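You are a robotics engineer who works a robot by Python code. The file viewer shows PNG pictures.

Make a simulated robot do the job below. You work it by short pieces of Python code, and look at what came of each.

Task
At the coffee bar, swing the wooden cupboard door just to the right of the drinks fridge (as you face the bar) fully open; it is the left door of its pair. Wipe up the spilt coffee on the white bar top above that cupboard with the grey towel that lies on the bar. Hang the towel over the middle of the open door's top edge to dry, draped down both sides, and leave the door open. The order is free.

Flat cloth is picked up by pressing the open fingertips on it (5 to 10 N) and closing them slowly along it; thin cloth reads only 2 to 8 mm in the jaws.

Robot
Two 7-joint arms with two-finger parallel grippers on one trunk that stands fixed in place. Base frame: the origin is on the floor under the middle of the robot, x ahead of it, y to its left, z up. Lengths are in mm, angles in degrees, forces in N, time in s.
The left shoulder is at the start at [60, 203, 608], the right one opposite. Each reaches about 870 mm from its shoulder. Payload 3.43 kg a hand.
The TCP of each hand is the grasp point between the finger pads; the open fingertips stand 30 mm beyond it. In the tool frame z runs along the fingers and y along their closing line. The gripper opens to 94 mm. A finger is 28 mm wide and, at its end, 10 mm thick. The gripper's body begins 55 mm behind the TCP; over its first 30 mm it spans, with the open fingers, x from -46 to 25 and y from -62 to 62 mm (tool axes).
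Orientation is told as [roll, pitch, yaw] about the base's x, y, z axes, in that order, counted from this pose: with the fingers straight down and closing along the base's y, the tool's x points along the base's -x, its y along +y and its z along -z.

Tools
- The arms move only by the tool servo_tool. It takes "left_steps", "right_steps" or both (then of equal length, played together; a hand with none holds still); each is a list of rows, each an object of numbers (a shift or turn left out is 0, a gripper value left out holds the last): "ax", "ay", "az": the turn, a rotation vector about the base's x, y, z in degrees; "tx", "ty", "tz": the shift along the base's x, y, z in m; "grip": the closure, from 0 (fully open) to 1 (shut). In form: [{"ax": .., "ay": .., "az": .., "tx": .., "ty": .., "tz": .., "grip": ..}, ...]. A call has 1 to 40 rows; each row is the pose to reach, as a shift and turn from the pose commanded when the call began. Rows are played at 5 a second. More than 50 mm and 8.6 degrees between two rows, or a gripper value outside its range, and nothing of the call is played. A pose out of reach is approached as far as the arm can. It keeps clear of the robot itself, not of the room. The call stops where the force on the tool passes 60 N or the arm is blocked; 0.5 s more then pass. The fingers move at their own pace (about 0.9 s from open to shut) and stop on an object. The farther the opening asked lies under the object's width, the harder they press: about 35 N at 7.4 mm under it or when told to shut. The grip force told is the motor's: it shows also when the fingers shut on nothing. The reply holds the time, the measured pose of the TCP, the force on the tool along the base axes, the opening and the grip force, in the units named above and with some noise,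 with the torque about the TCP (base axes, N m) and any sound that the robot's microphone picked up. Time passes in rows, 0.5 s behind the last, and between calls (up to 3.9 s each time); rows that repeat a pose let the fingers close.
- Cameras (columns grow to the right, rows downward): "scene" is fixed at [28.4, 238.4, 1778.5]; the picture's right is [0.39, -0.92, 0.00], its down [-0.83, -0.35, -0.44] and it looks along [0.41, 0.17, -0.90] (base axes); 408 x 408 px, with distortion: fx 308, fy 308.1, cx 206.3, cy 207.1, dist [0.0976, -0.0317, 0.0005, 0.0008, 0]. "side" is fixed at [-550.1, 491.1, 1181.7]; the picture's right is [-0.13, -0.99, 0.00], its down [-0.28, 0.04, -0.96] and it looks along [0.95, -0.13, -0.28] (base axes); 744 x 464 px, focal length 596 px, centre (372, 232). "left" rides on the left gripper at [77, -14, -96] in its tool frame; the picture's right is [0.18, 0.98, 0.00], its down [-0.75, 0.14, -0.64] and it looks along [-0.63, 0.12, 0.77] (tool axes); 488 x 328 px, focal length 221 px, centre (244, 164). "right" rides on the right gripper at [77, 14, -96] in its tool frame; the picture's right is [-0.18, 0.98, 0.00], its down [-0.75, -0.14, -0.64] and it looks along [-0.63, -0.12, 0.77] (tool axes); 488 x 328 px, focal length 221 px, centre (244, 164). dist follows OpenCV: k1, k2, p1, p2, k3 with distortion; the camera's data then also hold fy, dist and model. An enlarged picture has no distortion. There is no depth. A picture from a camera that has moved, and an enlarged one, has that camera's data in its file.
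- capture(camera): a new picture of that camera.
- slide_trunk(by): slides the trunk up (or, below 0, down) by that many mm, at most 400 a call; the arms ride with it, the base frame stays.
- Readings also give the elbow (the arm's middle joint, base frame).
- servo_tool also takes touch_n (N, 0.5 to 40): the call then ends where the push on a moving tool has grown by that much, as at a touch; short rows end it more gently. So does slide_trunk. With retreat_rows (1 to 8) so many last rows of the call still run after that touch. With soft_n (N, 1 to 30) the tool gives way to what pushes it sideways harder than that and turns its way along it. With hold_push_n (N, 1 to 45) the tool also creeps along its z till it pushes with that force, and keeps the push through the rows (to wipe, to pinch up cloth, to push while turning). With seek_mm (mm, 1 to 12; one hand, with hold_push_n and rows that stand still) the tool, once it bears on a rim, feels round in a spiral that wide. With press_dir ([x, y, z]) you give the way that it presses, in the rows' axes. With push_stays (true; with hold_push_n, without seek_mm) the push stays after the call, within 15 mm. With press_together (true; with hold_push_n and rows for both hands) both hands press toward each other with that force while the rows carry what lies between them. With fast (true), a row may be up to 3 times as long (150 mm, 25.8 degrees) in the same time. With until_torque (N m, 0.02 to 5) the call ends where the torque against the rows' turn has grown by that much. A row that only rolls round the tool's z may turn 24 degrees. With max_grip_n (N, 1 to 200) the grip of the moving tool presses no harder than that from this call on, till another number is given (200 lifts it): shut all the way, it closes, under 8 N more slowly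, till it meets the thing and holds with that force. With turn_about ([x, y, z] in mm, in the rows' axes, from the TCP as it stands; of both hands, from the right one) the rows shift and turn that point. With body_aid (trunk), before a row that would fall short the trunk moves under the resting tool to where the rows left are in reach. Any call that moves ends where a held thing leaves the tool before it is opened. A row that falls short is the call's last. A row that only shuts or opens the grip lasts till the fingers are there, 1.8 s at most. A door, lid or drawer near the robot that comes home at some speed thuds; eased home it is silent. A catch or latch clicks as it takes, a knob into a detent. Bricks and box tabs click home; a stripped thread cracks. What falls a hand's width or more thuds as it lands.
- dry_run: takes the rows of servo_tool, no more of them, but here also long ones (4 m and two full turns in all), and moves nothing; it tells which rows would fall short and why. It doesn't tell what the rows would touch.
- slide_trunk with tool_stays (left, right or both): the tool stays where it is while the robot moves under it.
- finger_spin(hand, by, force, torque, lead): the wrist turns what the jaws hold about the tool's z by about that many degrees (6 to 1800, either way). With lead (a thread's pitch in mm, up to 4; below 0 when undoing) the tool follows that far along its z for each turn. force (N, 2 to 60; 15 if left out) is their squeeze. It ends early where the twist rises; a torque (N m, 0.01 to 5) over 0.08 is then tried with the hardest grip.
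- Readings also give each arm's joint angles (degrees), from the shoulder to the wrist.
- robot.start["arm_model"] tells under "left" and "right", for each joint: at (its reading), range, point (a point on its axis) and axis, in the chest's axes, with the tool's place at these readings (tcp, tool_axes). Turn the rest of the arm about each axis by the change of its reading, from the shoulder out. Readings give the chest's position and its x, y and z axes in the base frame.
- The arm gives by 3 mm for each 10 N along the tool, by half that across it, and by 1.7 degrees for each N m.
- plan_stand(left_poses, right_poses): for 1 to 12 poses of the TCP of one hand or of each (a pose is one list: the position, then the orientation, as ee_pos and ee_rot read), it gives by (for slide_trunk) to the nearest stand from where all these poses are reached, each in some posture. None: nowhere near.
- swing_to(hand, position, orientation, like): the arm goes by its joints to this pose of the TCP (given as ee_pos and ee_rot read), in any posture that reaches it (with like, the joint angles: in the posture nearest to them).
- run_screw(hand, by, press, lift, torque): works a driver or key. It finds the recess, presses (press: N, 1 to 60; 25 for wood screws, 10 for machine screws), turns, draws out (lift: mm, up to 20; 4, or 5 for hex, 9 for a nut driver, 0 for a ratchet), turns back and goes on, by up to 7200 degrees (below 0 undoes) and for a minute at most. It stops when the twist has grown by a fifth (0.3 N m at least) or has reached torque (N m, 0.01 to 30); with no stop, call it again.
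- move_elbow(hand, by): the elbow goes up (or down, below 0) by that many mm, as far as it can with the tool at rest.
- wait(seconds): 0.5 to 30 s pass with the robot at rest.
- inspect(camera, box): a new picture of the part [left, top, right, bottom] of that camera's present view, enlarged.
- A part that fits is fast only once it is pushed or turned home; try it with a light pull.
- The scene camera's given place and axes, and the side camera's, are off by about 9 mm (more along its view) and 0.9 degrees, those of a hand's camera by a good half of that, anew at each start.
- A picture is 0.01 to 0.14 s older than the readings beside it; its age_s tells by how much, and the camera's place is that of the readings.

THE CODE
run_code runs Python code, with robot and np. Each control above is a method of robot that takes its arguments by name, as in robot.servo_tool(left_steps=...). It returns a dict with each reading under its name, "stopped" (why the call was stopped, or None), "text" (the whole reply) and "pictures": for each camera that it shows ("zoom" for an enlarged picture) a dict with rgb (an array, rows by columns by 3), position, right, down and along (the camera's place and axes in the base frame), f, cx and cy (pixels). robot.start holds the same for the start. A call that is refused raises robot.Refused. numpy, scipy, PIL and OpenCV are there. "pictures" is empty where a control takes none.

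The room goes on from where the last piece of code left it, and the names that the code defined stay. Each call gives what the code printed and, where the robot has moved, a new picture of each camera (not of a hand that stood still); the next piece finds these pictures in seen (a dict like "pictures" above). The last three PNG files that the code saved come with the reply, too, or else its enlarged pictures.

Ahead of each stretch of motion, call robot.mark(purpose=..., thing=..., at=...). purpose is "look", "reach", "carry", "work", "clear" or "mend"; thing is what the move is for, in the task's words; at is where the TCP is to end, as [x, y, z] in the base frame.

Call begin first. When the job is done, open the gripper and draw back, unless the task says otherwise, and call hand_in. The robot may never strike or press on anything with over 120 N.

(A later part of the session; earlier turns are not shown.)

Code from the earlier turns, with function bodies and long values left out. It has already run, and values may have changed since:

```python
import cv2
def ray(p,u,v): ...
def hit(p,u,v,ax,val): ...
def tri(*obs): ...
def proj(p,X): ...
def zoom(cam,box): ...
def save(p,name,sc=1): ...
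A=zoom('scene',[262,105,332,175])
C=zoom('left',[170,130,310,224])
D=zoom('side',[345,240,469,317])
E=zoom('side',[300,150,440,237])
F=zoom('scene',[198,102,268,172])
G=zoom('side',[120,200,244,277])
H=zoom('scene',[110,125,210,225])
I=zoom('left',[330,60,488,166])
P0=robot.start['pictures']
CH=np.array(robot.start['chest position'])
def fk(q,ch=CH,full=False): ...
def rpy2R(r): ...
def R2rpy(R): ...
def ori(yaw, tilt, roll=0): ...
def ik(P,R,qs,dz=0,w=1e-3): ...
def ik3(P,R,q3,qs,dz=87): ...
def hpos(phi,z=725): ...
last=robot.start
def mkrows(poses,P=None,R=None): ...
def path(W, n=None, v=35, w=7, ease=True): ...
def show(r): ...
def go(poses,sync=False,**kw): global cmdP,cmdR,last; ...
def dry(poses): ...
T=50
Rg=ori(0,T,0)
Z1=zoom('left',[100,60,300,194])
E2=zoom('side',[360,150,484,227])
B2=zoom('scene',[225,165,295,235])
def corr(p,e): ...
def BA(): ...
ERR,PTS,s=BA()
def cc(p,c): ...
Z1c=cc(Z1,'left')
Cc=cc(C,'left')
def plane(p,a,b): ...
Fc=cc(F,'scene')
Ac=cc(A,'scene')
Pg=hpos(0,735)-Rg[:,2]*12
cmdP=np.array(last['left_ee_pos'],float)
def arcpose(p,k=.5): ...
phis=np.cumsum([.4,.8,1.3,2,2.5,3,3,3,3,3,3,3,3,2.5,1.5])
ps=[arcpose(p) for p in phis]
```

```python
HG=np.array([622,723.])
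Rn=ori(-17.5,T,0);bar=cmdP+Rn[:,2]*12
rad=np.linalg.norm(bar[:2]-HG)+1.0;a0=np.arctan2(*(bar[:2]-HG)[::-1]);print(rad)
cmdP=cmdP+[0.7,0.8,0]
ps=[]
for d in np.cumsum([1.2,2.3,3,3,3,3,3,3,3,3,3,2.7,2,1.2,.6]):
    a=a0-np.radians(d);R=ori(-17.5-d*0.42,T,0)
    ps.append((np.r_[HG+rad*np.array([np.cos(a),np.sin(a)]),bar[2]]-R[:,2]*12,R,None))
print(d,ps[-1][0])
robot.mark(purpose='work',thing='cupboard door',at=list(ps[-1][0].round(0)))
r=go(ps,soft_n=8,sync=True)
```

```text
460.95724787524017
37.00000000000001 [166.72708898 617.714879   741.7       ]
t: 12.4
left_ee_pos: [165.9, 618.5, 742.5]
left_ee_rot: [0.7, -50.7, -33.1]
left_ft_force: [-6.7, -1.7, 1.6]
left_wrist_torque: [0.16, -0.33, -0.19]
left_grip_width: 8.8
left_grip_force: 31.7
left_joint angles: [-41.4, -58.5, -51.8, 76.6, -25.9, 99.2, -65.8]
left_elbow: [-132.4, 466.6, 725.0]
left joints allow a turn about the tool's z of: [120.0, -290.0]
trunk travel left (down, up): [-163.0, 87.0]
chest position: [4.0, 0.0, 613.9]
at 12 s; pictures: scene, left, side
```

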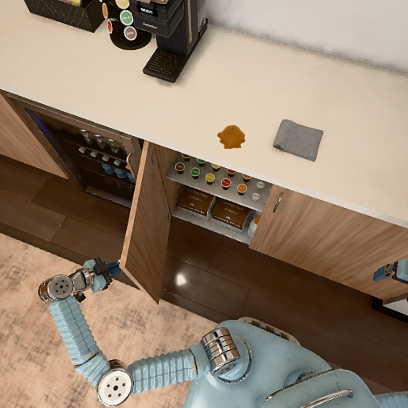

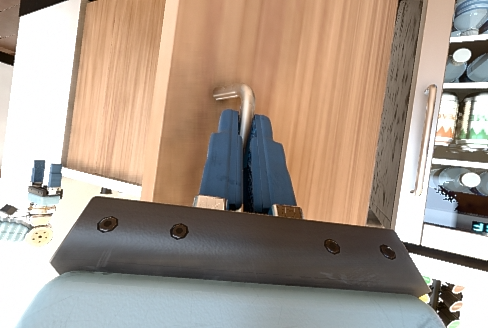

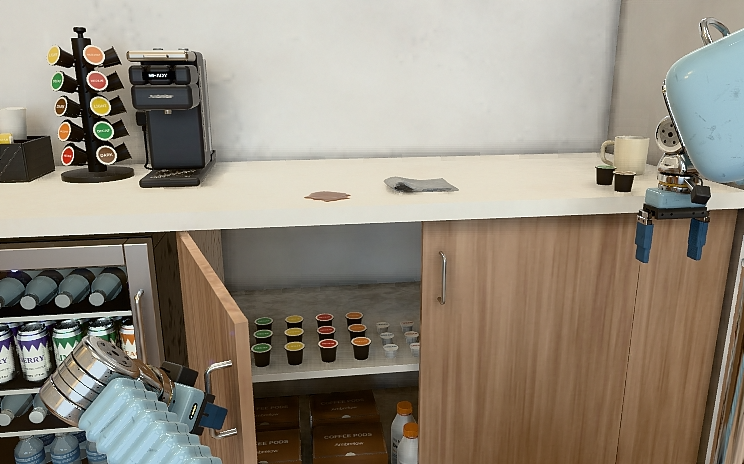

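```python
def dpt(phi,rr,off,z):
    # point on the door: radius rr, off = distance from the outer face toward the inside
    s_,c=np.sin(np.radians(phi)),np.cos(np.radians(phi))
    return np.r_[HG+rr*np.array([-s_,-c])+off*np.array([c,-s_]),z]
def pushpose(phi,z=800):
    yaw=62+(phi-72)*0.2
    p=dpt(phi,450,19,z)-33*np.array([np.cos(np.radians(yaw)),np.sin(np.radians(yaw)),0])
    return [*p,yaw,T,0,1.0]
sc=cc(seen['scene'],'scene');sd=cc(seen['side'],'side')
for off in (0,18): print(proj(sd,dpt(72,497,off,872)),proj(sc,dpt(72,497,off,872)))
W=[[*cmdP,-33,T,0,0.72],[128,642,750,-27,T,0,0.72],[82,602,765,-5,T,0,0.9],[86,532,780,25,T,0,1],[148,487,795,52,T,0,1],pushpose(69)]
ar=[(cmdP,ori(-33,T,0),0.72)]+path(W,v=30,w=7)
print(len(ar),pushpose(69))
pu=[(np.array(pushpose(p)[:3]),ori(*pushpose(p)[3:6]),None) for p in (75,80,90,100,110,115)]
dry(ar+pu)
q=np.array(last['left_joint angles'])
for p,r,g in ar+pu:
    q,e=ik(p,r,q,0,0.01);print(p.round(0),round(e,1),q.round(0),fk(q,CH,True)[2][3].round(0))
S5=zoom('side',[160,215,310,345]);save(S5,'a.png',1.5)
```

```text
[233.40264933 325.05753214] [118.87608669 267.2502119 ]
[247.67303187 322.39834206] [124.90773667 267.62904307]
18 [np.float64(192.9009678055799), np.float64(515.0229564120447), np.float64(800.0), 61.4, 50, 0, 1.0]
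every row is in reach
[166. 618. 742.] 0.0 [-42. -57. -52.  75. -26. 100. -65.] [-124.  468.  730.]
[158. 625. 744.] 0.0 [-42. -57. -52.  73. -26. 101. -66.] [-125.  467.  731.]
[141. 638. 747.] 0.0 [-41. -57. -52.  70. -27. 103. -66.] [-127.  465.  732.]
[116. 639. 753.] 0.0 [-36. -58. -50.  72. -27. 101. -64.] [-148.  447.  735.]
[ 97. 628. 758.] 0.0 [-29. -59. -47.  78. -26.  96. -60.] [-174.  420.  738.]
[ 85. 613. 762.] 0.0 [-22. -61. -44.  84. -26.  90. -55.] [-197.  391.  741.]
[ 82. 599. 766.] 0.0 [-16. -62. -41.  91. -26.  85. -49.] [-212.  363.  746.]
[ 82. 583. 770.] 0.0 [-10. -63. -38.  97. -26.  79. -44.] [-224.  334.  753.]
[ 83. 566. 773.] 0.0 [ -4. -64. -35. 103. -27.  73. -38.] [-232.  303.  762.]
[ 84. 550. 776.] 0.0 [  2. -64. -32. 109. -27.  68. -31.] [-236.  271.  771.]
[ 86. 535. 779.] 0.0 [  8. -65. -29. 114. -27.  63. -25.] [-235.  240.  783.]
[ 91. 521. 783.] 0.0 [ 15. -64. -25. 118. -28.  59. -18.] [-229.  209.  797.]
[104. 507. 787.] 0.0 [ 21. -63. -21. 122. -28.  54. -11.] [-215.  180.  815.]
[122. 494. 790.] 0.0 [ 28. -61. -15. 126. -27.  50.  -2.] [-193.  153.  837.]
[143. 487. 794.] 0.0 [ 36. -58.  -8. 128. -27.  46.   6.] [-163.  132.  862.]
[168. 495. 798.] 0.0 [ 43. -53.  -3. 127. -28.  42.  15.] [-125.  125.  889.]
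[185. 508. 799.] 0.0 [ 47. -49.   0. 126. -28.  40.  19.] [-99. 131. 906.]
[193. 515. 800.] 0.0 [ 49. -47.   1. 125. -28.  39.  21.] [-88. 134. 912.]
[177. 559. 800.] 0.0 [ 47. -42.  -5. 120. -29.  37.  17.] [-82. 161. 920.]
[167. 597. 800.] 0.0 [ 45. -38. -11. 116. -29.  36.  14.] [-74. 187. 926.]
[158. 674. 800.] 0.0 [ 39. -28. -22. 105. -26.  34.   8.] [-49. 246. 933.]
[163. 752. 800.] 0.0 [ 31. -15. -36.  90. -16.  34.  -1.] [ -5. 307. 931.]
[181. 828. 800.] 0.0 [ 43.   3. -39.  71.  14.  39. -19.] [ 80. 366. 912.]
[195. 865. 800.] 0.0 [ 50.  13. -38.  58.  22.  44. -20.] [109. 403. 885.]
at 12 s; pictures: scene, side, a.png
```

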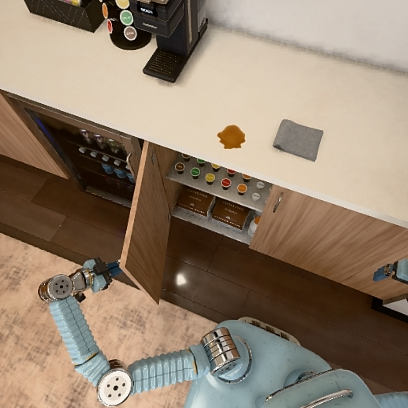

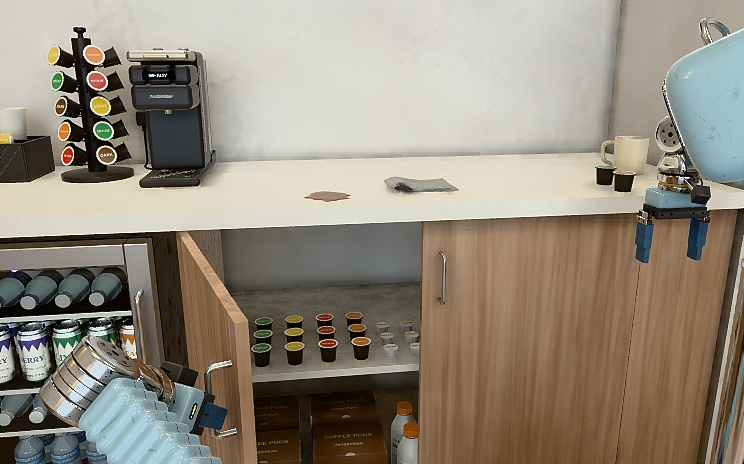

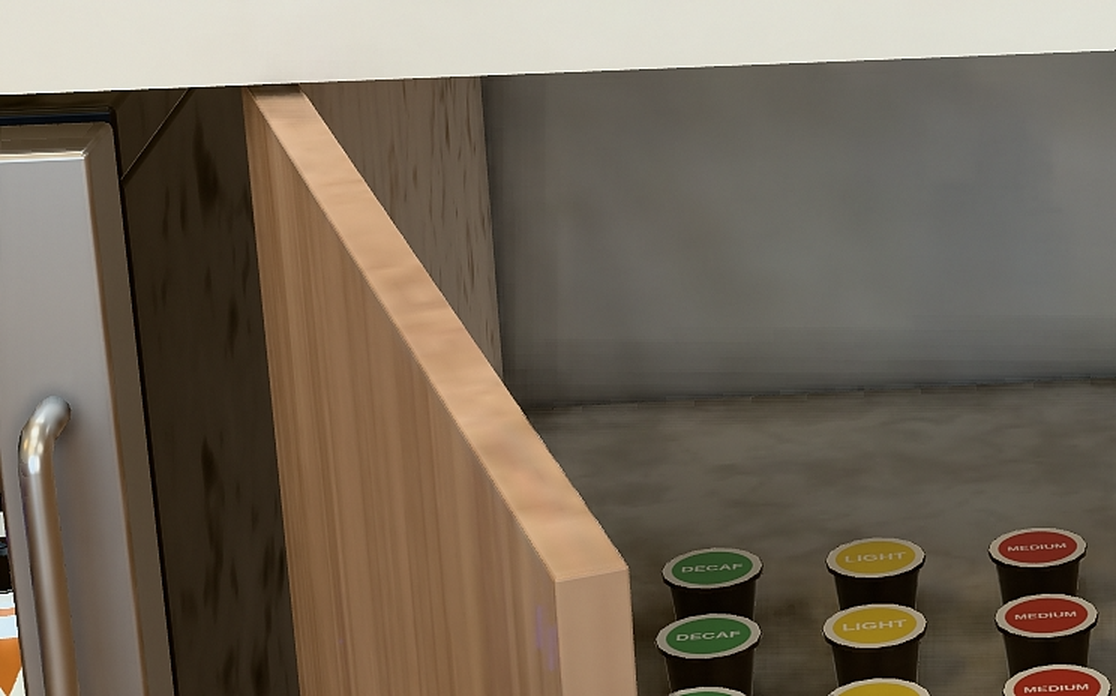

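```python
robot.mark(purpose='reach',thing='cupboard door (inner face)',at=[193,515,800])
r=go(ar)
```

```text
t: 17.3
left_ee_pos: [196.7, 517.2, 800.3]
left_ee_rot: [-0.7, -49.5, 62.0]
left_ft_force: [0.0, 0.2, -0.3]
left_wrist_torque: [0.04, -0.03, -0.01]
left_grip_width: 0.1
left_grip_force: 27.0
left_joint angles: [49.2, -46.6, 1.0, 125.2, -27.0, 38.0, 20.1]
left_elbow: [-87.5, 133.2, 912.2]
left joints allow a turn about the tool's z of: [230.0, -230.0]
trunk travel left (down, up): [-163.0, 87.0]
chest position: [4.4, -0.4, 614.0]
at 17 s; pictures: scene, left, side
```

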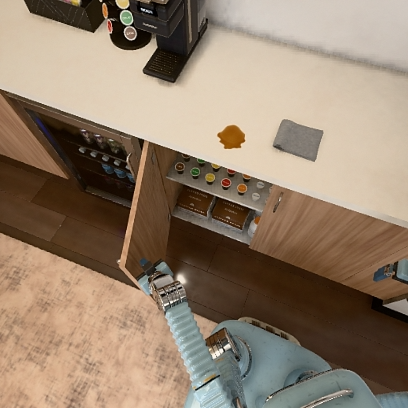

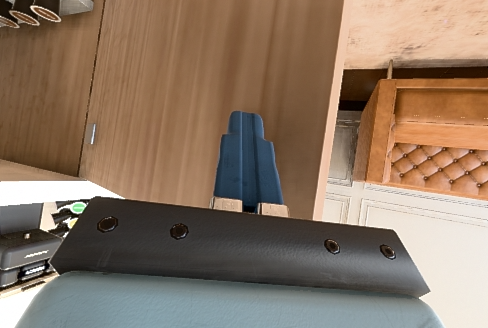

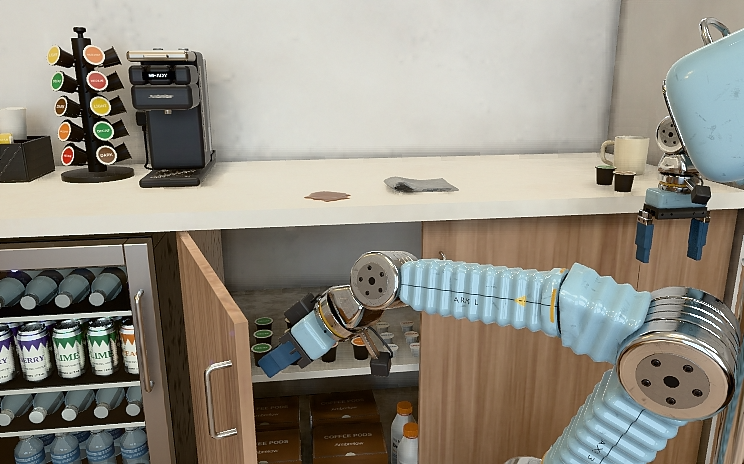

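```python
def pp(p): 
    w=pushpose(p);return (np.array(w[:3]),ori(*w[3:6]),None)
robot.mark(purpose='work',thing='cupboard door',at=list(np.round(pushpose(105)[:3])))
cmdP=np.array(last['left_ee_pos'],float);cmdR=rpy2R(last['left_ee_rot'])
r=go([pp(p) for p in (70,71,72,73,74.3,76,78,80,82,83.6,84.8,85.6)])
if not r['stopped'] and np.linalg.norm(r['left_ft_force'])<6:
    r=go([pp(p) for p in np.arange(86.4,117,0.8)],touch_n=7)
```

```text
t: 20.2
left_ee_pos: [158.2, 637.0, 800.4]
left_ee_rot: [0.1, -50.1, 64.7]
left_ft_force: [0.4, 0.3, 0.9]
left_wrist_torque: [-0.01, 0.0, -0.02]
left_grip_width: 0.1
left_grip_force: 27.5
left_joint angles: [42.3, -33.2, -17.7, 111.3, -27.2, 33.3, 9.6]
left_elbow: [-65.4, 216.6, 931.0]
left joints allow a turn about the tool's z of: [210.0, -230.0]
trunk travel left (down, up): [-163.0, 87.0]
chest position: [4.4, -0.2, 614.0]
t: 25.6
left_ee_pos: [161.6, 749.5, 798.5]
left_ee_rot: [0.4, -49.5, 67.4]
left_ft_force: [-0.4, -0.2, -0.9]
left_wrist_torque: [-0.03, 0.06, 0.01]
left_grip_width: 0.1
left_grip_force: 27.5
left_joint angles: [29.9, -16.1, -37.4, 91.1, -16.1, 33.3, -1.4]
left_elbow: [-9.3, 306.5, 929.8]
left joints allow a turn about the tool's z of: [200.0, -200.0]
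trunk travel left (down, up): [-163.0, 87.0]
chest position: [4.4, -0.1, 614.0]
stopped in row 20 (left hand): the force on the tool changed by as much as was asked; the commanded pose now lies on the row's line, as far along as the tool got
at 26 s; pictures: scene, left, side
```

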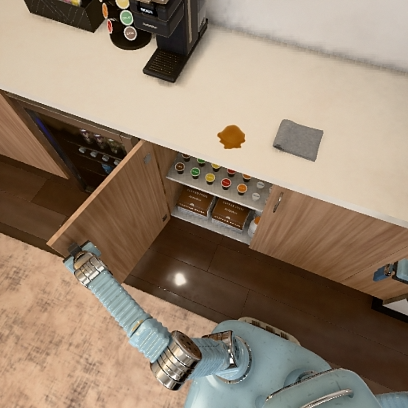

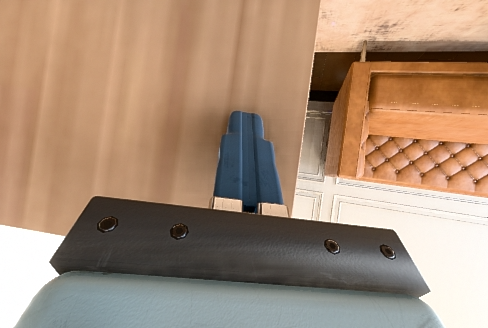

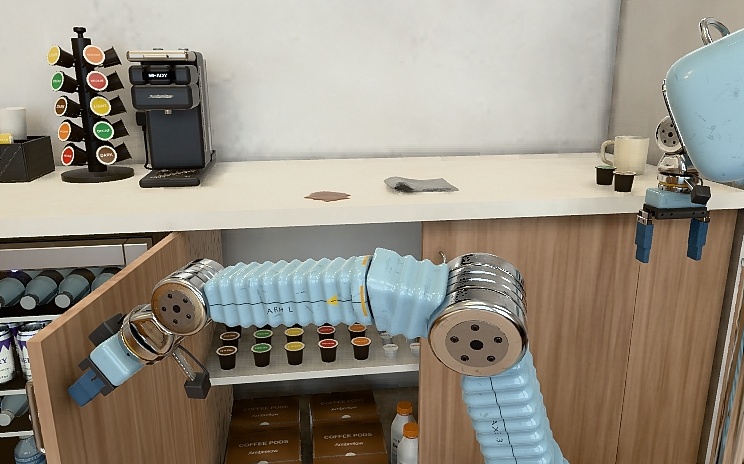

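```python
S6=zoom('side',[0,300,124,420]);save(S6,'a.png',1.5)
S7=zoom('scene',[35,215,105,285]);save(S7,'b.png',2)
S8=zoom('scene',[105,120,195,230]);save(S8,'c.png',2)
for p in (98,100,102):
  print(p,[(proj(cc(S6,'side'),dpt(p,497,off,873))*1.5).round(0) for off in (0,18)],[(proj(cc(S7,'scene'),dpt(p,497,off,873))*2).round(0) for off in (0,18)])
```

```text
98 [array([214., 248.]), array([303., 248.])] [array([180., 364.]), array([232., 397.])]
100 [array([129., 247.]), array([216., 249.])] [array([131., 332.]), array([181., 366.])]
102 [array([ 46., 245.]), array([131., 248.])] [array([ 84., 298.]), array([131., 334.])]
at 26 s; pictures: a.png, b.png, c.png
```

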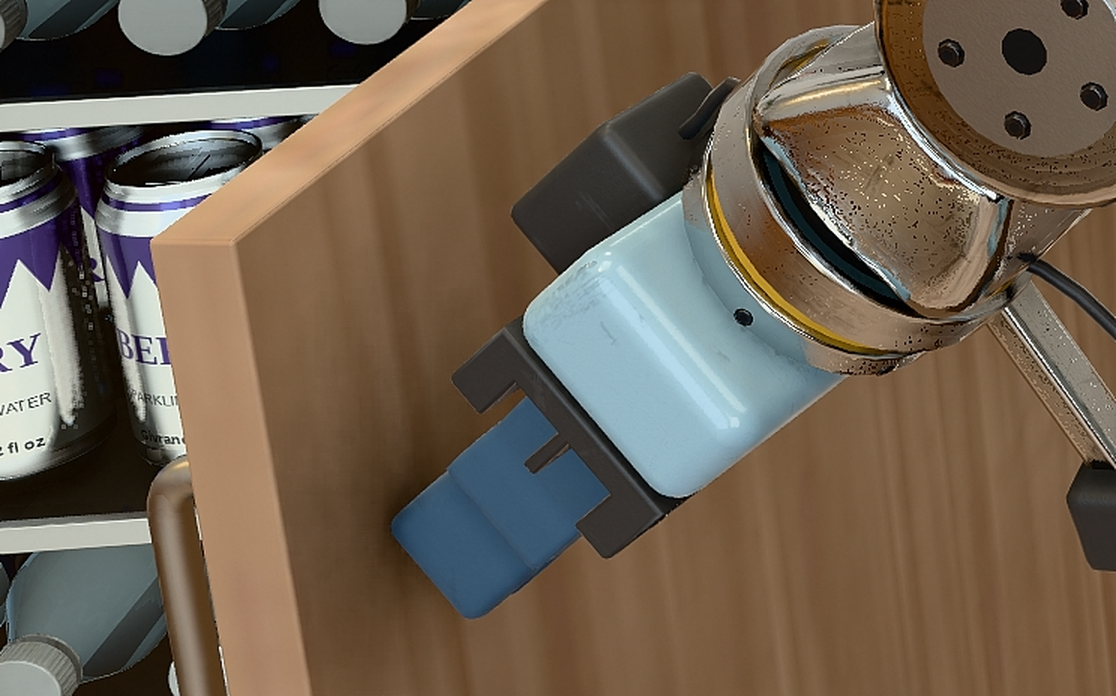

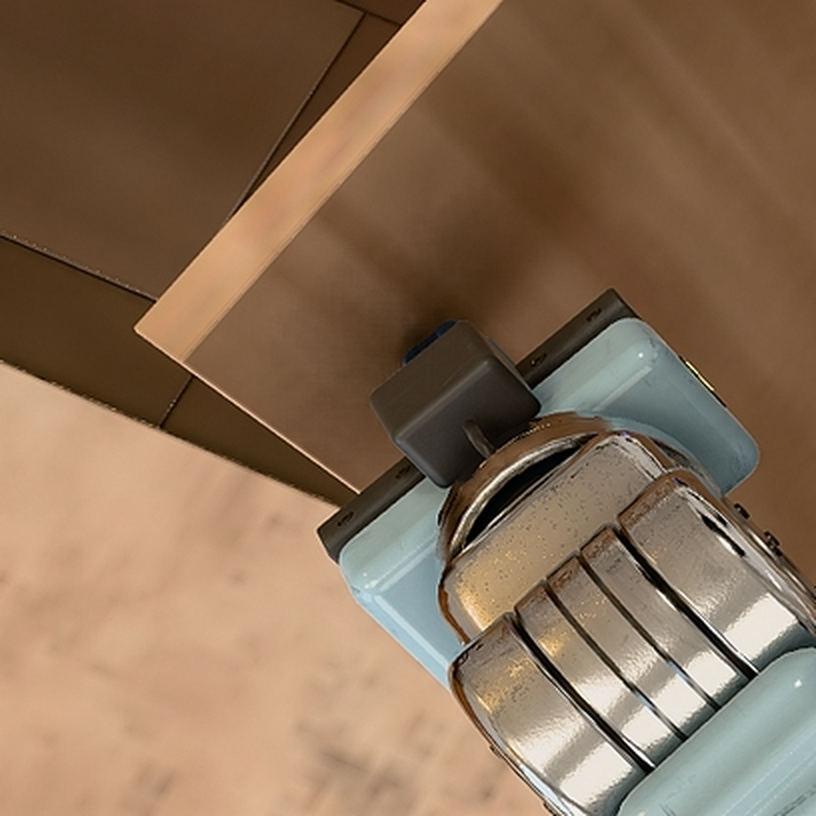

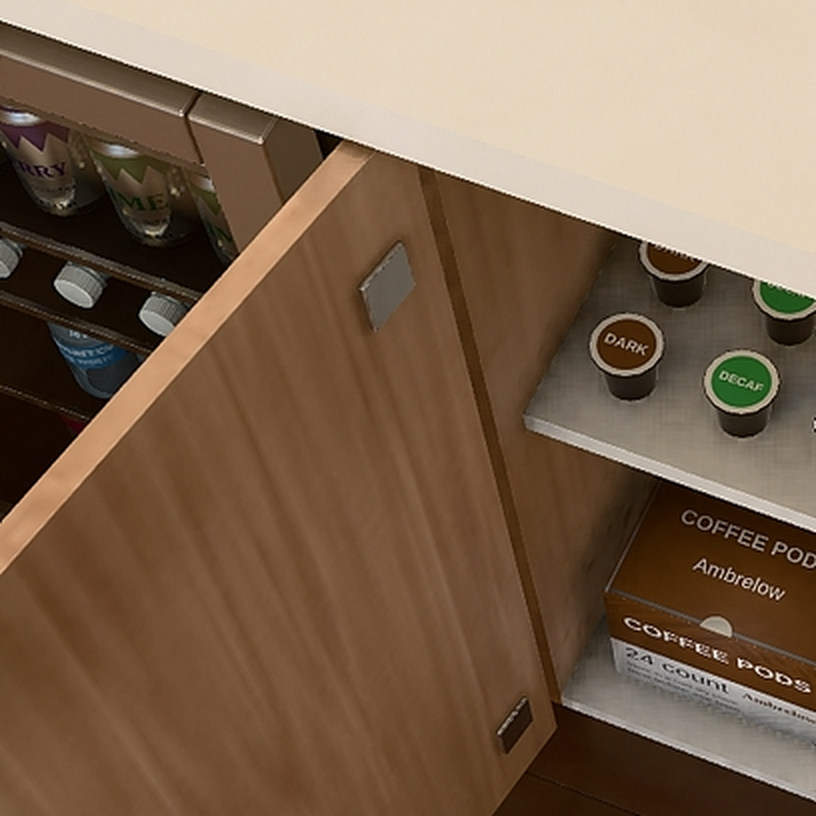

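```python
print(tri((cc(S6,'side'),152/1.5,241/1.5),(cc(S7,'scene'),135/2,329/2)),tri((cc(S6,'side'),235/1.5,242/1.5),(cc(S7,'scene'),182/2,362/2)))
W=[[*cmdP,67.4,50,0,1],[185,680,815,58,50,-15,1],[350,490,880,25,52,-95,0.6],[515,320,925,-3,54,-180,0.27]]
m1=path(W,v=38,w=7.6);print(len(m1));dry(m1)
q=np.array(last['left_joint angles'])
for p,r,g in m1:
    q,e=ik(p,r,q,0,0.01);print(p.round(0),round(e,1),q.round(0),fk(q,CH,True)[2][3].round(0))
m2=path([[515,320,1012,-3,54,-180],[690,200,995,-10,54,-180],[743,183,948,-10,54,-180],[680,300,948,-5,54,-180],[675,480,948,0,54,-180]])
for p,r,g in m2:
    q,e=ik(p,r,q,87,0.01);print(p.round(0),round(e,1),q.round(0),fk(q,CH+[0,0,87],True)[2][3].round(0))
```

```text
(array([133.7, 806.5, 874.1]), [1.3, 1.3]) (array([130.6, 789.6, 874.2]), [1.4, 1.4])
22
every row is in reach
[165. 737. 801.] 0.0 [ 31. -18. -34.  92. -17.  34.   1.] [-16. 297. 931.]
[173. 711. 807.] 0.0 [ 33. -22. -29.  96. -18.  35.   5.] [-30. 281. 932.]
[187. 677. 816.] 0.0 [ 35. -25. -24.  99. -17.  37.  11.] [-44. 262. 932.]
[204. 647. 825.] 0.0 [ 37. -28. -19. 101. -14.  38.  18.] [-51. 247. 932.]
[223. 620. 834.] 0.0 [ 38. -30. -15. 103. -12.  40.  25.] [-55. 237. 932.]
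[242. 597. 842.] 0.0 [ 40. -31. -11. 103.  -9.  41.  32.] [-54. 229. 933.]
[262. 576. 850.] 0.0 [ 41. -31.  -7. 104.  -6.  42.  39.] [-52. 224. 934.]
[282. 556. 857.] 0.0 [ 43. -31.  -3. 103.  -3.  43.  46.] [-48. 220. 936.]
[302. 538. 864.] 0.0 [ 44. -31.   1. 103.   0.  44.  54.] [-43. 217. 937.]
[321. 519. 871.] 0.0 [ 46. -30.   4. 102.   3.  45.  61.] [-37. 214. 939.]
[340. 500. 877.] 0.0 [ 47. -30.   8. 101.   6.  45.  68.] [-30. 212. 941.]
[359. 481. 883.] 0.0 [ 49. -29.  12. 101.   8.  46.  76.] [-24. 211. 943.]
[377. 461. 888.] 0.0 [ 50. -29.  15. 100.  11.  47.  84.] [-17. 209. 944.]
[394. 442. 894.] 0.0 [ 52. -28.  19.  98.  13.  47.  91.] [-10. 209. 946.]
[412. 424. 899.] 0.0 [ 54. -27.  23.  97.  15.  48.  99.] [ -1. 209. 948.]
[429. 406. 904.] 0.0 [ 57. -26.  28.  95.  17.  49. 107.] [  8. 209. 949.]
[446. 388. 909.] 0.0 [ 59. -25.  32.  94.  18.  49. 115.] [ 17. 211. 951.]
[463. 371. 913.] 0.0 [ 62. -24.  37.  92.  19.  50. 124.] [ 28. 213. 952.]
[480. 354. 917.] 0.0 [ 65. -22.  42.  89.  20.  50. 132.] [ 38. 215. 952.]
[497. 338. 921.] 0.0 [ 69. -21.  48.  87.  21.  51. 141.] [ 50. 218. 953.]
[509. 326. 924.] 0.0 [ 73. -20.  53.  85.  21.  51. 147.] [ 59. 221. 953.]
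[515. 320. 925.] 0.0 [ 74. -20.  56.  84.  21.  51. 150.] [ 64. 222. 953.]
[ 524.  312. 1012.] 0.0 [ 77. -19.  59.  83.  20.  51. 152.] [  70.  224. 1040.]
[ 542.  296. 1012.] 0.0 [ 84. -18.  69.  81.  19.  50. 154.] [  84.  226. 1039.]
[ 568.  275. 1011.] 0.0 [ 96. -19.  82.  77.  21.  50. 154.] [ 108.  218. 1037.]
[ 594.  255. 1009.] 0.0 [108. -22.  91.  73.  26.  51. 152.] [ 135.  204. 1032.]
[ 621.  236. 1006.] 0.0 [117. -26.  98.  68.  30.  53. 151.] [ 164.  191. 1024.]
[ 650.  219. 1002.] 0.0 [125. -31. 104.  61.  35.  55. 151.] [ 194.  180. 1012.]
[679. 205. 997.] 3.1 [129. -43.  90.  56.  57.  61. 146.] [236. 140. 986.]
[707. 194. 985.] 15.8 [129. -46.  90.  58.  60.  57. 145.] [244. 126. 977.]
[730. 187. 963.] 24.3 [129. -49.  90.  60.  64.  52. 142.] [252. 113. 968.]
[735. 193. 948.] 25.4 [129. -50.  90.  63.  66.  50. 140.] [254. 110. 966.]
[716. 221. 948.] 17.8 [129. -47.  90.  65.  63.  52. 139.] [246. 123. 975.]
[699. 249. 948.] 12.6 [129. -44.  90.  67.  61.  52. 137.] [238. 137. 984.]
[685. 279. 948.] 11.2 [129. -40.  90.  69.  59.  51. 135.] [229. 152. 992.]
[679. 311. 948.] 17.3 [129. -38.  90.  71.  58.  49. 133.] [221. 165. 998.]
[678. 344. 948.] 27.3 [129. -35.  90.  74.  57.  46. 131.] [ 213.  177. 1004.]
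[677. 377. 948.] 38.5 [129. -33.  90.  76.  56.  43. 129.] [ 205.  189. 1008.]
[676. 411. 948.] 50.9 [129. -30.  90.  78.  54.  40. 128.] [ 197.  201. 1012.]
[675. 444. 948.] 64.5 [129. -27.  90.  79.  53.  37. 126.] [ 188.  213. 1016.]
[675. 468. 948.] 75.3 [129. -26.  90.  80.  52.  35. 125.] [ 182.  223. 1018.]
[675. 480. 948.] 80.5 [129. -25.  90.  81.  52.  34. 125.] [ 179.  227. 1019.]
at 26 s; pictures: scene, side
```

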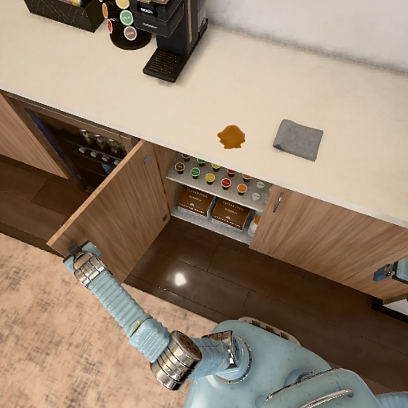

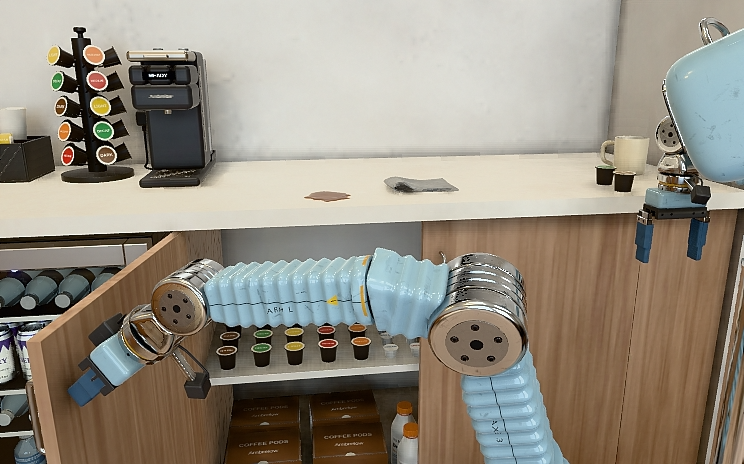

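```python
def sim(poses,q,dz,pr=False):
    em=0
    for p,r,g in poses:
        q,e=ik(np.array(p,float),r,q,dz,0.01);em=max(em,e)
        if pr: print(np.round(p),round(e,1),q.round(0),fk(q,CH+[0,0,dz],True)[2][3].round(0))
    return q,em
qn=np.array(last['left_joint angles'])
ret=path([[*cmdP,67.4,50,0,1],[170,715,825,67,50,0,1],[205,680,895,66,50,0,0.8]],v=32)
q1_,e=sim(ret,qn,0);print(q1_.round(0),e,len(ret))
Ph=np.array([700,192,1000.]);Rh=ori(-10,54,-180)
for q3 in (-30,-15,0):
    qt,e,el=ik3(Ph,Rh,q3,np.array([-15,35,q3,45,0,55,165.]));print(qt.round(0),e,el.round(0))
    print('  ',sim([([743,183,948],Rh,None)],qt,87))
qt,e,el=ik3(Ph,Rh,-20,np.array([-15,35,-20,45,0,55,165.]))
for a in np.linspace(0,1,11):
    p,R=fk(q1_+(qt-q1_)*a,CH+[0,0,87]);print(p.round(0),R[:,2].round(2),'cam',(p+R@[85,-14,-105]).round(0))
```

```text
[ 38. -21. -14.  83. -26.  51.  11.] 0.0005874146935166937 7
[-29.  31. -30.  44.   4.  56. 169.] 1.1921458143544524e-13 [249. 221. 984.]
   (array([-24.72730004,  37.16846035, -28.24786028,  43.79396546,
         6.34110488,  49.76122081, 168.08908268]), np.float64(0.0002816462955358149))
[-22.  30. -15.  44.  -8.  56. 174.] 3.784088097092818e-12 [250. 236. 982.]
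   (array([-20.45664575,  36.09254002, -17.61627164,  43.7896483 ,
        -3.30352818,  49.68363306, 172.        ]), np.float64(0.0007855391197891317))
[-15.  29.   0.  44. -19.  57. 178.] 3.5492001699161206e-13 [253. 250. 977.]
   (array([-20.45412398,  36.09237172, -17.61130188,  43.78899808,
        -3.30652476,  49.68418232, 172.        ]), np.float64(0.004317543056859918))
[205. 680. 982.] [ 0.31  0.7  -0.64] cam [163. 551. 984.]
[268. 677. 979.] [ 0.4   0.64 -0.65] cam [235. 546. 990.]
[333. 664. 977.] [ 0.49  0.58 -0.66] cam [ 307.  534. 1002.]
[398. 641. 976.] [ 0.56  0.51 -0.66] cam [ 376.  514. 1020.]
[461. 606. 977.] [ 0.63  0.43 -0.65] cam [ 440.  488. 1040.]
[520. 560. 979.] [ 0.68  0.34 -0.65] cam [ 498.  456. 1063.]
[574. 504. 982.] [ 0.73  0.25 -0.64] cam [ 549.  418. 1084.]
[621. 438. 986.] [ 0.76  0.15 -0.63] cam [ 592.  375. 1103.]
[658. 363. 991.] [ 0.79  0.06 -0.61] cam [ 627.  326. 1118.]
[685. 280. 996.] [ 0.8  -0.04 -0.6 ] cam [ 652.  272. 1127.]
[ 700.  192. 1000.] [ 0.8  -0.14 -0.59] cam [ 668.  212. 1130.]
at 26 s; pictures: none, as the robot has not moved
```

```python
def sync(r):
    global cmdP,cmdR,last
    last=r;cmdP=np.array(r['left_ee_pos'],float);cmdR=rpy2R(r['left_ee_rot'])
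    print('\n'.join(l for l in r['text'].split('\n') if not l.startswith(('right_','chest axes'))))
robot.mark(purpose='clear',thing='cupboard door',at=[240,660,912])
ret=path([[*cmdP,67.4,50,0,1],[174,715,826,66,50,0,0.9],[240,660,912,62,50,-10,0.3]],v=36)
r=go(ret,max_grip_n=200)
robot.mark(purpose='reach',thing='grey towel',at=[743,183,948])
r=robot.slide_trunk(by=87);sync(r)
qt,e,el=ik3(Ph,Rh,-30,np.array([-15,35,-30,45,0,55,165.]))
qn=np.array(last['left_joint angles'])
print([fk(qn+(qt-qn)*a,CH+[0,0,87])[0].round(0) for a in np.linspace(0,1,6)])
if not r['stopped'] and cmdP[2]>990:
    r=robot.swing_to(hand='left',position=list(Ph),orientation=list(R2rpy(Rh)),like=list(qt));sync(r)
```

```text
t: 27.5
left_ee_pos: [239.2, 662.6, 913.1]
left_ee_rot: [-11.8, -48.9, 77.6]
left_ft_force: [-0.7, 1.4, 0.0]
left_wrist_torque: [-0.03, 0.01, -0.03]
left_grip_width: 66.3
left_grip_force: 0.1
left_joint angles: [39.1, -20.3, -9.2, 82.2, -24.6, 52.3, 20.4]
left_elbow: [-10.1, 271.8, 939.0]
left joints allow a turn about the tool's z of: [210.0, -190.0]
trunk travel left (down, up): [-163.0, 87.0]
chest position: [4.5, -0.1, 614.0]
t: 29.1
left_ee_pos: [240.6, 661.7, 997.8]
left_ee_rot: [-11.9, -49.1, 77.6]
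left_ft_force: [-0.2, 0.0, 0.0]
left_wrist_torque: [-0.01, 0.01, -0.03]
left_grip_width: 66.3
left_grip_force: 0.0
left_joint angles: [38.9, -20.4, -9.3, 82.5, -24.7, 52.0, 20.5]
left_elbow: [-9.3, 269.2, 1024.5]
trunk travel left (down, up): [-250.0, 0.0]
chest position: [4.8, 0.7, 700.4]
[array([234., 661., 994.]), array([350., 649., 981.]), array([469., 596., 975.]), array([578., 500., 977.]), array([660., 362., 987.]), array([ 700.,  192., 1000.])]
t: 33.1
left_ee_pos: [700.9, 191.6, 999.7]
left_ee_rot: [0.1, 53.9, 169.9]
left_ft_force: [-0.3, 0.1, 0.4]
left_wrist_torque: [-0.01, -0.01, -0.01]
left_grip_width: 66.3
left_grip_force: 0.1
left_joint angles: [-30.2, 28.9, -30.2, 48.7, 2.8, 53.1, 169.4]
left_elbow: [235.7, 224.1, 989.7]
trunk travel left (down, up): [-250.0, 0.0]
chest position: [5.2, -0.8, 701.4]
at 33 s; pictures: scene, right, left, side
```

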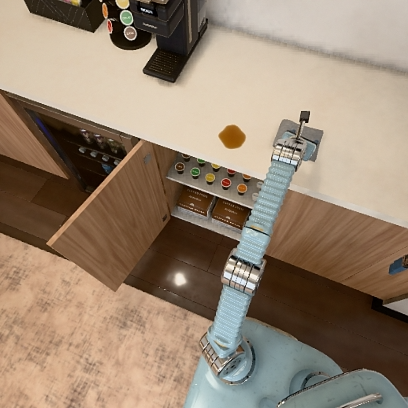

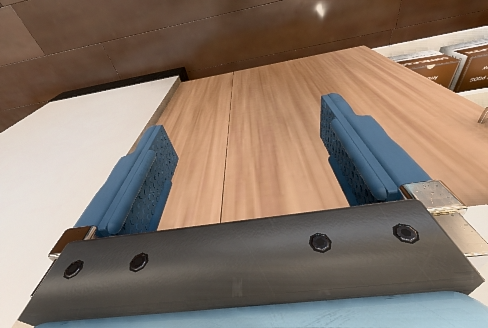

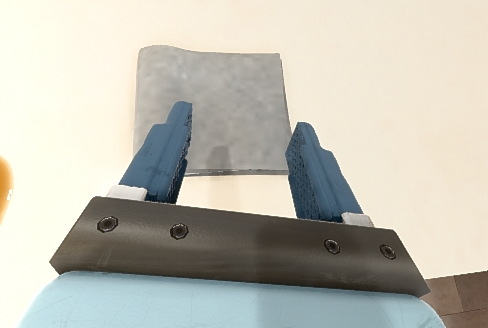

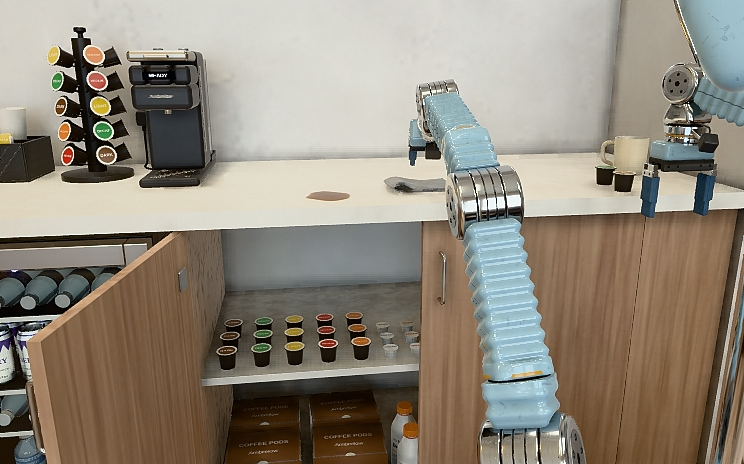

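```python
Lc=cc(seen['left'],'left')
for nm,(u,v),z in [('far right',(279,53),920),('near right',(287,171),919),('far fold',(139,50),920),('near fold',(134,150),924)]: print(nm,hit(Lc,u,v,2,z).round(0))
def ortho(p,x0,x1,y0,y1,z=913,s=2.5):
    xs=np.arange(x1,x0,-1/s);ys=np.arange(y1,y0,-1/s)
    X,Y=np.meshgrid(xs,ys,indexing='ij');d=np.stack([X,Y,np.full_like(X,z)],-1)-p['position']
    w=d@p['along'];u=p['cx']+p['f']*(d@p['right'])/w;v=p['cy']+p['f']*(d@p['down'])/w
    im=cv2.remap(p['rgb'],u.astype('f4'),v.astype('f4'),cv2.INTER_CUBIC).copy()
    for x in range(int(np.ceil(x0/50))*50,x1,50):
        r_=int((x1-x)*s);cv2.line(im,(0,r_),(12,r_),(0,0,255),1);cv2.putText(im,str(x),(14,r_+4),0,.45,(0,0,255),1)
        for y in range(int(np.ceil(y0/50))*50,y1,50): cv2.circle(im,(int((y1-y)*s),r_),1,(0,0,255),-1)
    for y in range(int(np.ceil(y0/50))*50,y1,50):
        c_=int((y1-y)*s);cv2.line(im,(c_,0),(c_,12),(0,0,255),1);cv2.putText(im,str(y),(c_-14,26),0,.45,(0,0,255),1)
    return im
F2=cc(zoom('scene',[190,90,290,190]),'scene');save(ortho(F2,580,860,280,560),'a.png')
Z2=zoom('left',[110,30,330,190]);save(Z2,'b.png',2.5)
```

```text
far right [837. 130. 920.]
near right [708. 135. 919.]
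far fold [832. 271. 920.]
near fold [730. 270. 924.]
at 33 s; pictures: a.png, b.png
```

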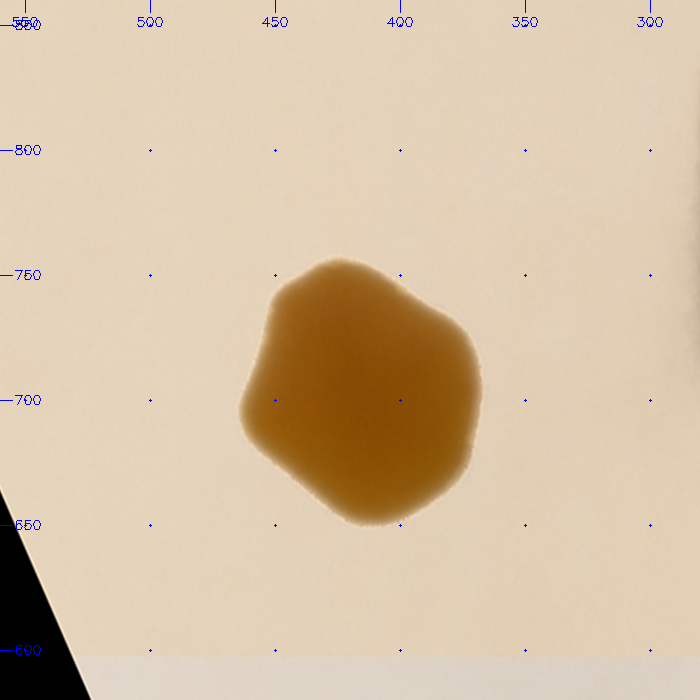

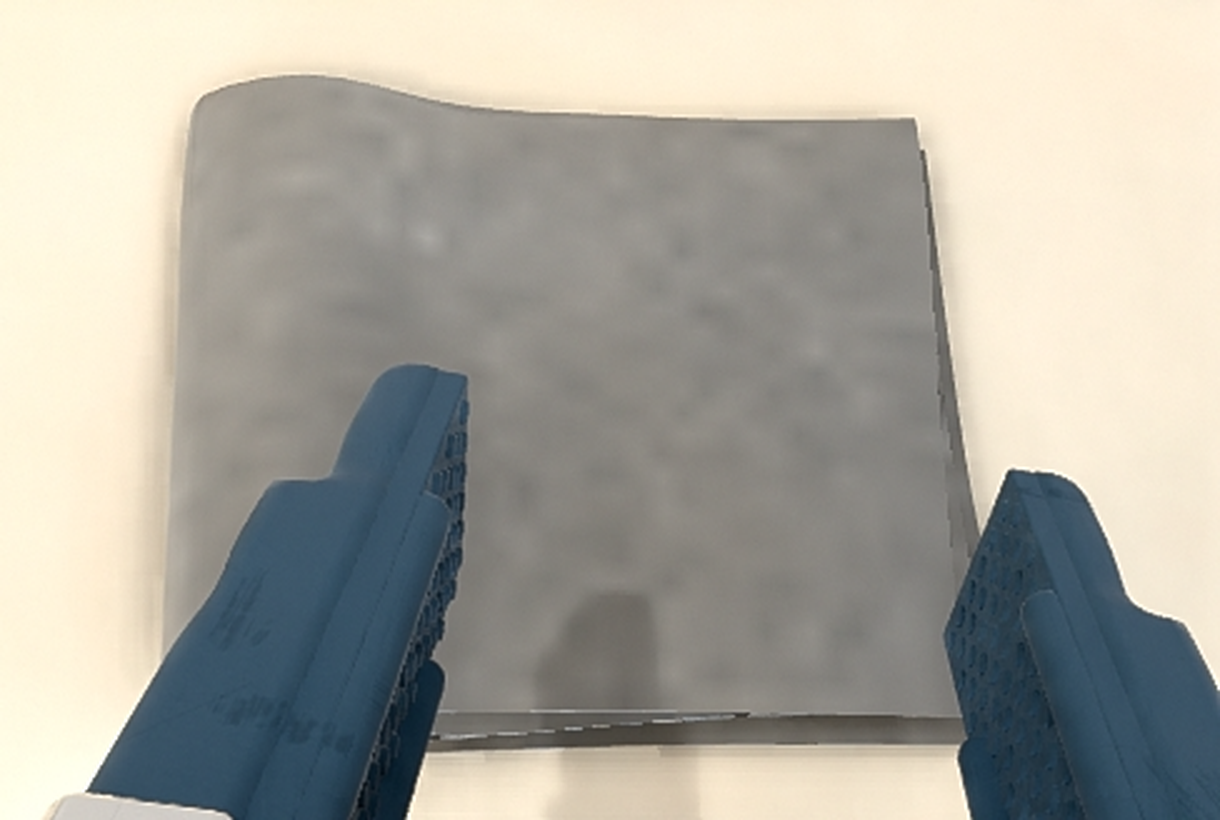

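```python
robot.mark(purpose='reach',thing='grey towel',at=[749,193,946])
ps=path([[*cmdP,-10,54,-180],[738,193,978,-10,54,-180],[749,193,958,-10,54,-180]],v=20)
dry(ps+[([749,193,938],Rh,None),([683,290,944],Rh,None),([683,480,944],ori(0,54,-180),None)])
r=go(ps)
if not r['stopped']:
    r=go([([749,193,z],Rh,None) for z in np.arange(955.5,935,-2.5)],touch_n=4)
Z3=zoom('side',[360,130,484,207]);save(Z3,'a.png',1.5)
```

```text
every row is in reach
t: 34.7
left_ee_pos: [747.8, 193.8, 959.7]
left_ee_rot: [-0.1, 54.1, 170.1]
left_ft_force: [0.5, 0.1, -0.4]
left_wrist_torque: [0.0, 0.0, 0.01]
left_grip_width: 66.3
left_grip_force: 0.1
left_joint angles: [-23.7, 36.9, -28.1, 42.1, 6.8, 51.0, 167.3]
left_elbow: [279.8, 220.1, 960.7]
left joints allow a turn about the tool's z of: [350.0, -10.0]
trunk travel left (down, up): [-250.0, 0.0]
chest position: [5.3, -0.7, 701.4]
t: 36.5
left_ee_pos: [746.9, 194.7, 948.2]
left_ee_rot: [0.3, 54.2, 170.4]
left_ft_force: [-0.1, -0.6, 2.0]
left_wrist_torque: [-0.08, -0.06, 0.0]
left_grip_width: 66.3
left_grip_force: 0.1
left_joint angles: [-24.2, 35.7, -28.2, 45.9, 6.7, 48.3, 167.0]
left_elbow: [271.7, 217.7, 965.8]
left joints allow a turn about the tool's z of: [360.0, -10.0]
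trunk travel left (down, up): [-250.0, 0.0]
chest position: [5.2, -0.8, 701.3]
stopped in row 7 (left hand): the force on the tool changed by as much as was asked; the commanded pose now lies on the row's line, as far along as the tool got
at 37 s; pictures: scene, left, side, a.png
```

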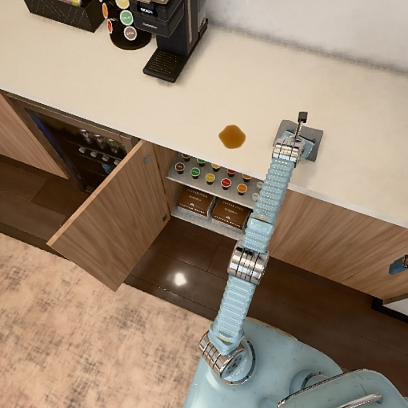

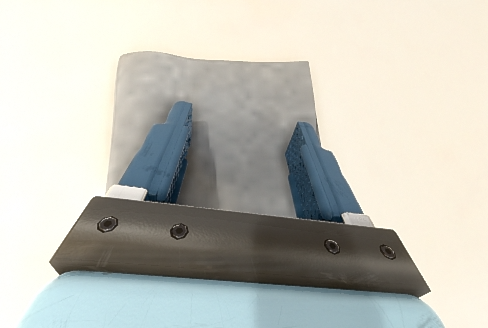

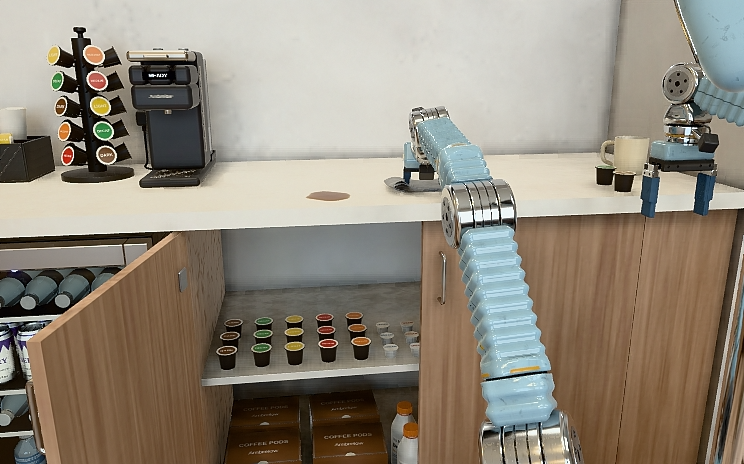

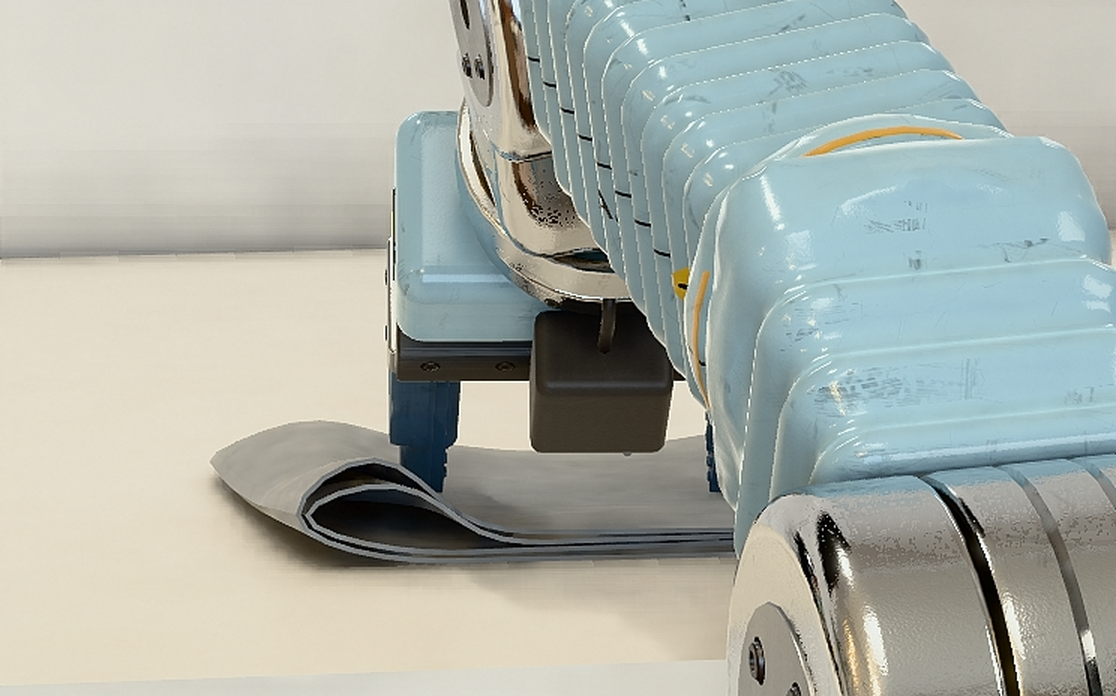

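```python
robot.mark(purpose='work',thing='grey towel, to wipe the spilt coffee',at=[680,410,947])
ps=path([[*cmdP,-9.6,54.2,-180],[cmdP[0]-30,cmdP[1]+30,cmdP[2],-9.6,54.2,-180]],v=9)
ps=[(cmdP.copy(),ps[0][1],None)]+ps
r=go(ps,hold_push_n=7,press_dir=[0,0,-1],sync=True)
Z3=zoom('side',[345,130,469,207]);save(Z3,'a.png',1.5)
```

```text
t: 38.5
left_ee_pos: [717.2, 222.3, 948.0]
left_ee_rot: [0.6, 54.5, 170.7]
left_ft_force: [1.1, -1.6, 6.3]
left_wrist_torque: [-0.23, -0.15, 0.03]
left_grip_width: 66.3
left_grip_force: 0.2
left_joint angles: [-25.6, 27.4, -28.6, 58.5, 5.9, 43.2, 164.2]
left_elbow: [234.8, 239.9, 987.4]
left joints allow a turn about the tool's z of: [360.0, -20.0]
trunk travel left (down, up): [-250.0, 0.0]
chest position: [5.0, -0.9, 701.4]
at 39 s; pictures: scene, left, side, a.png
```

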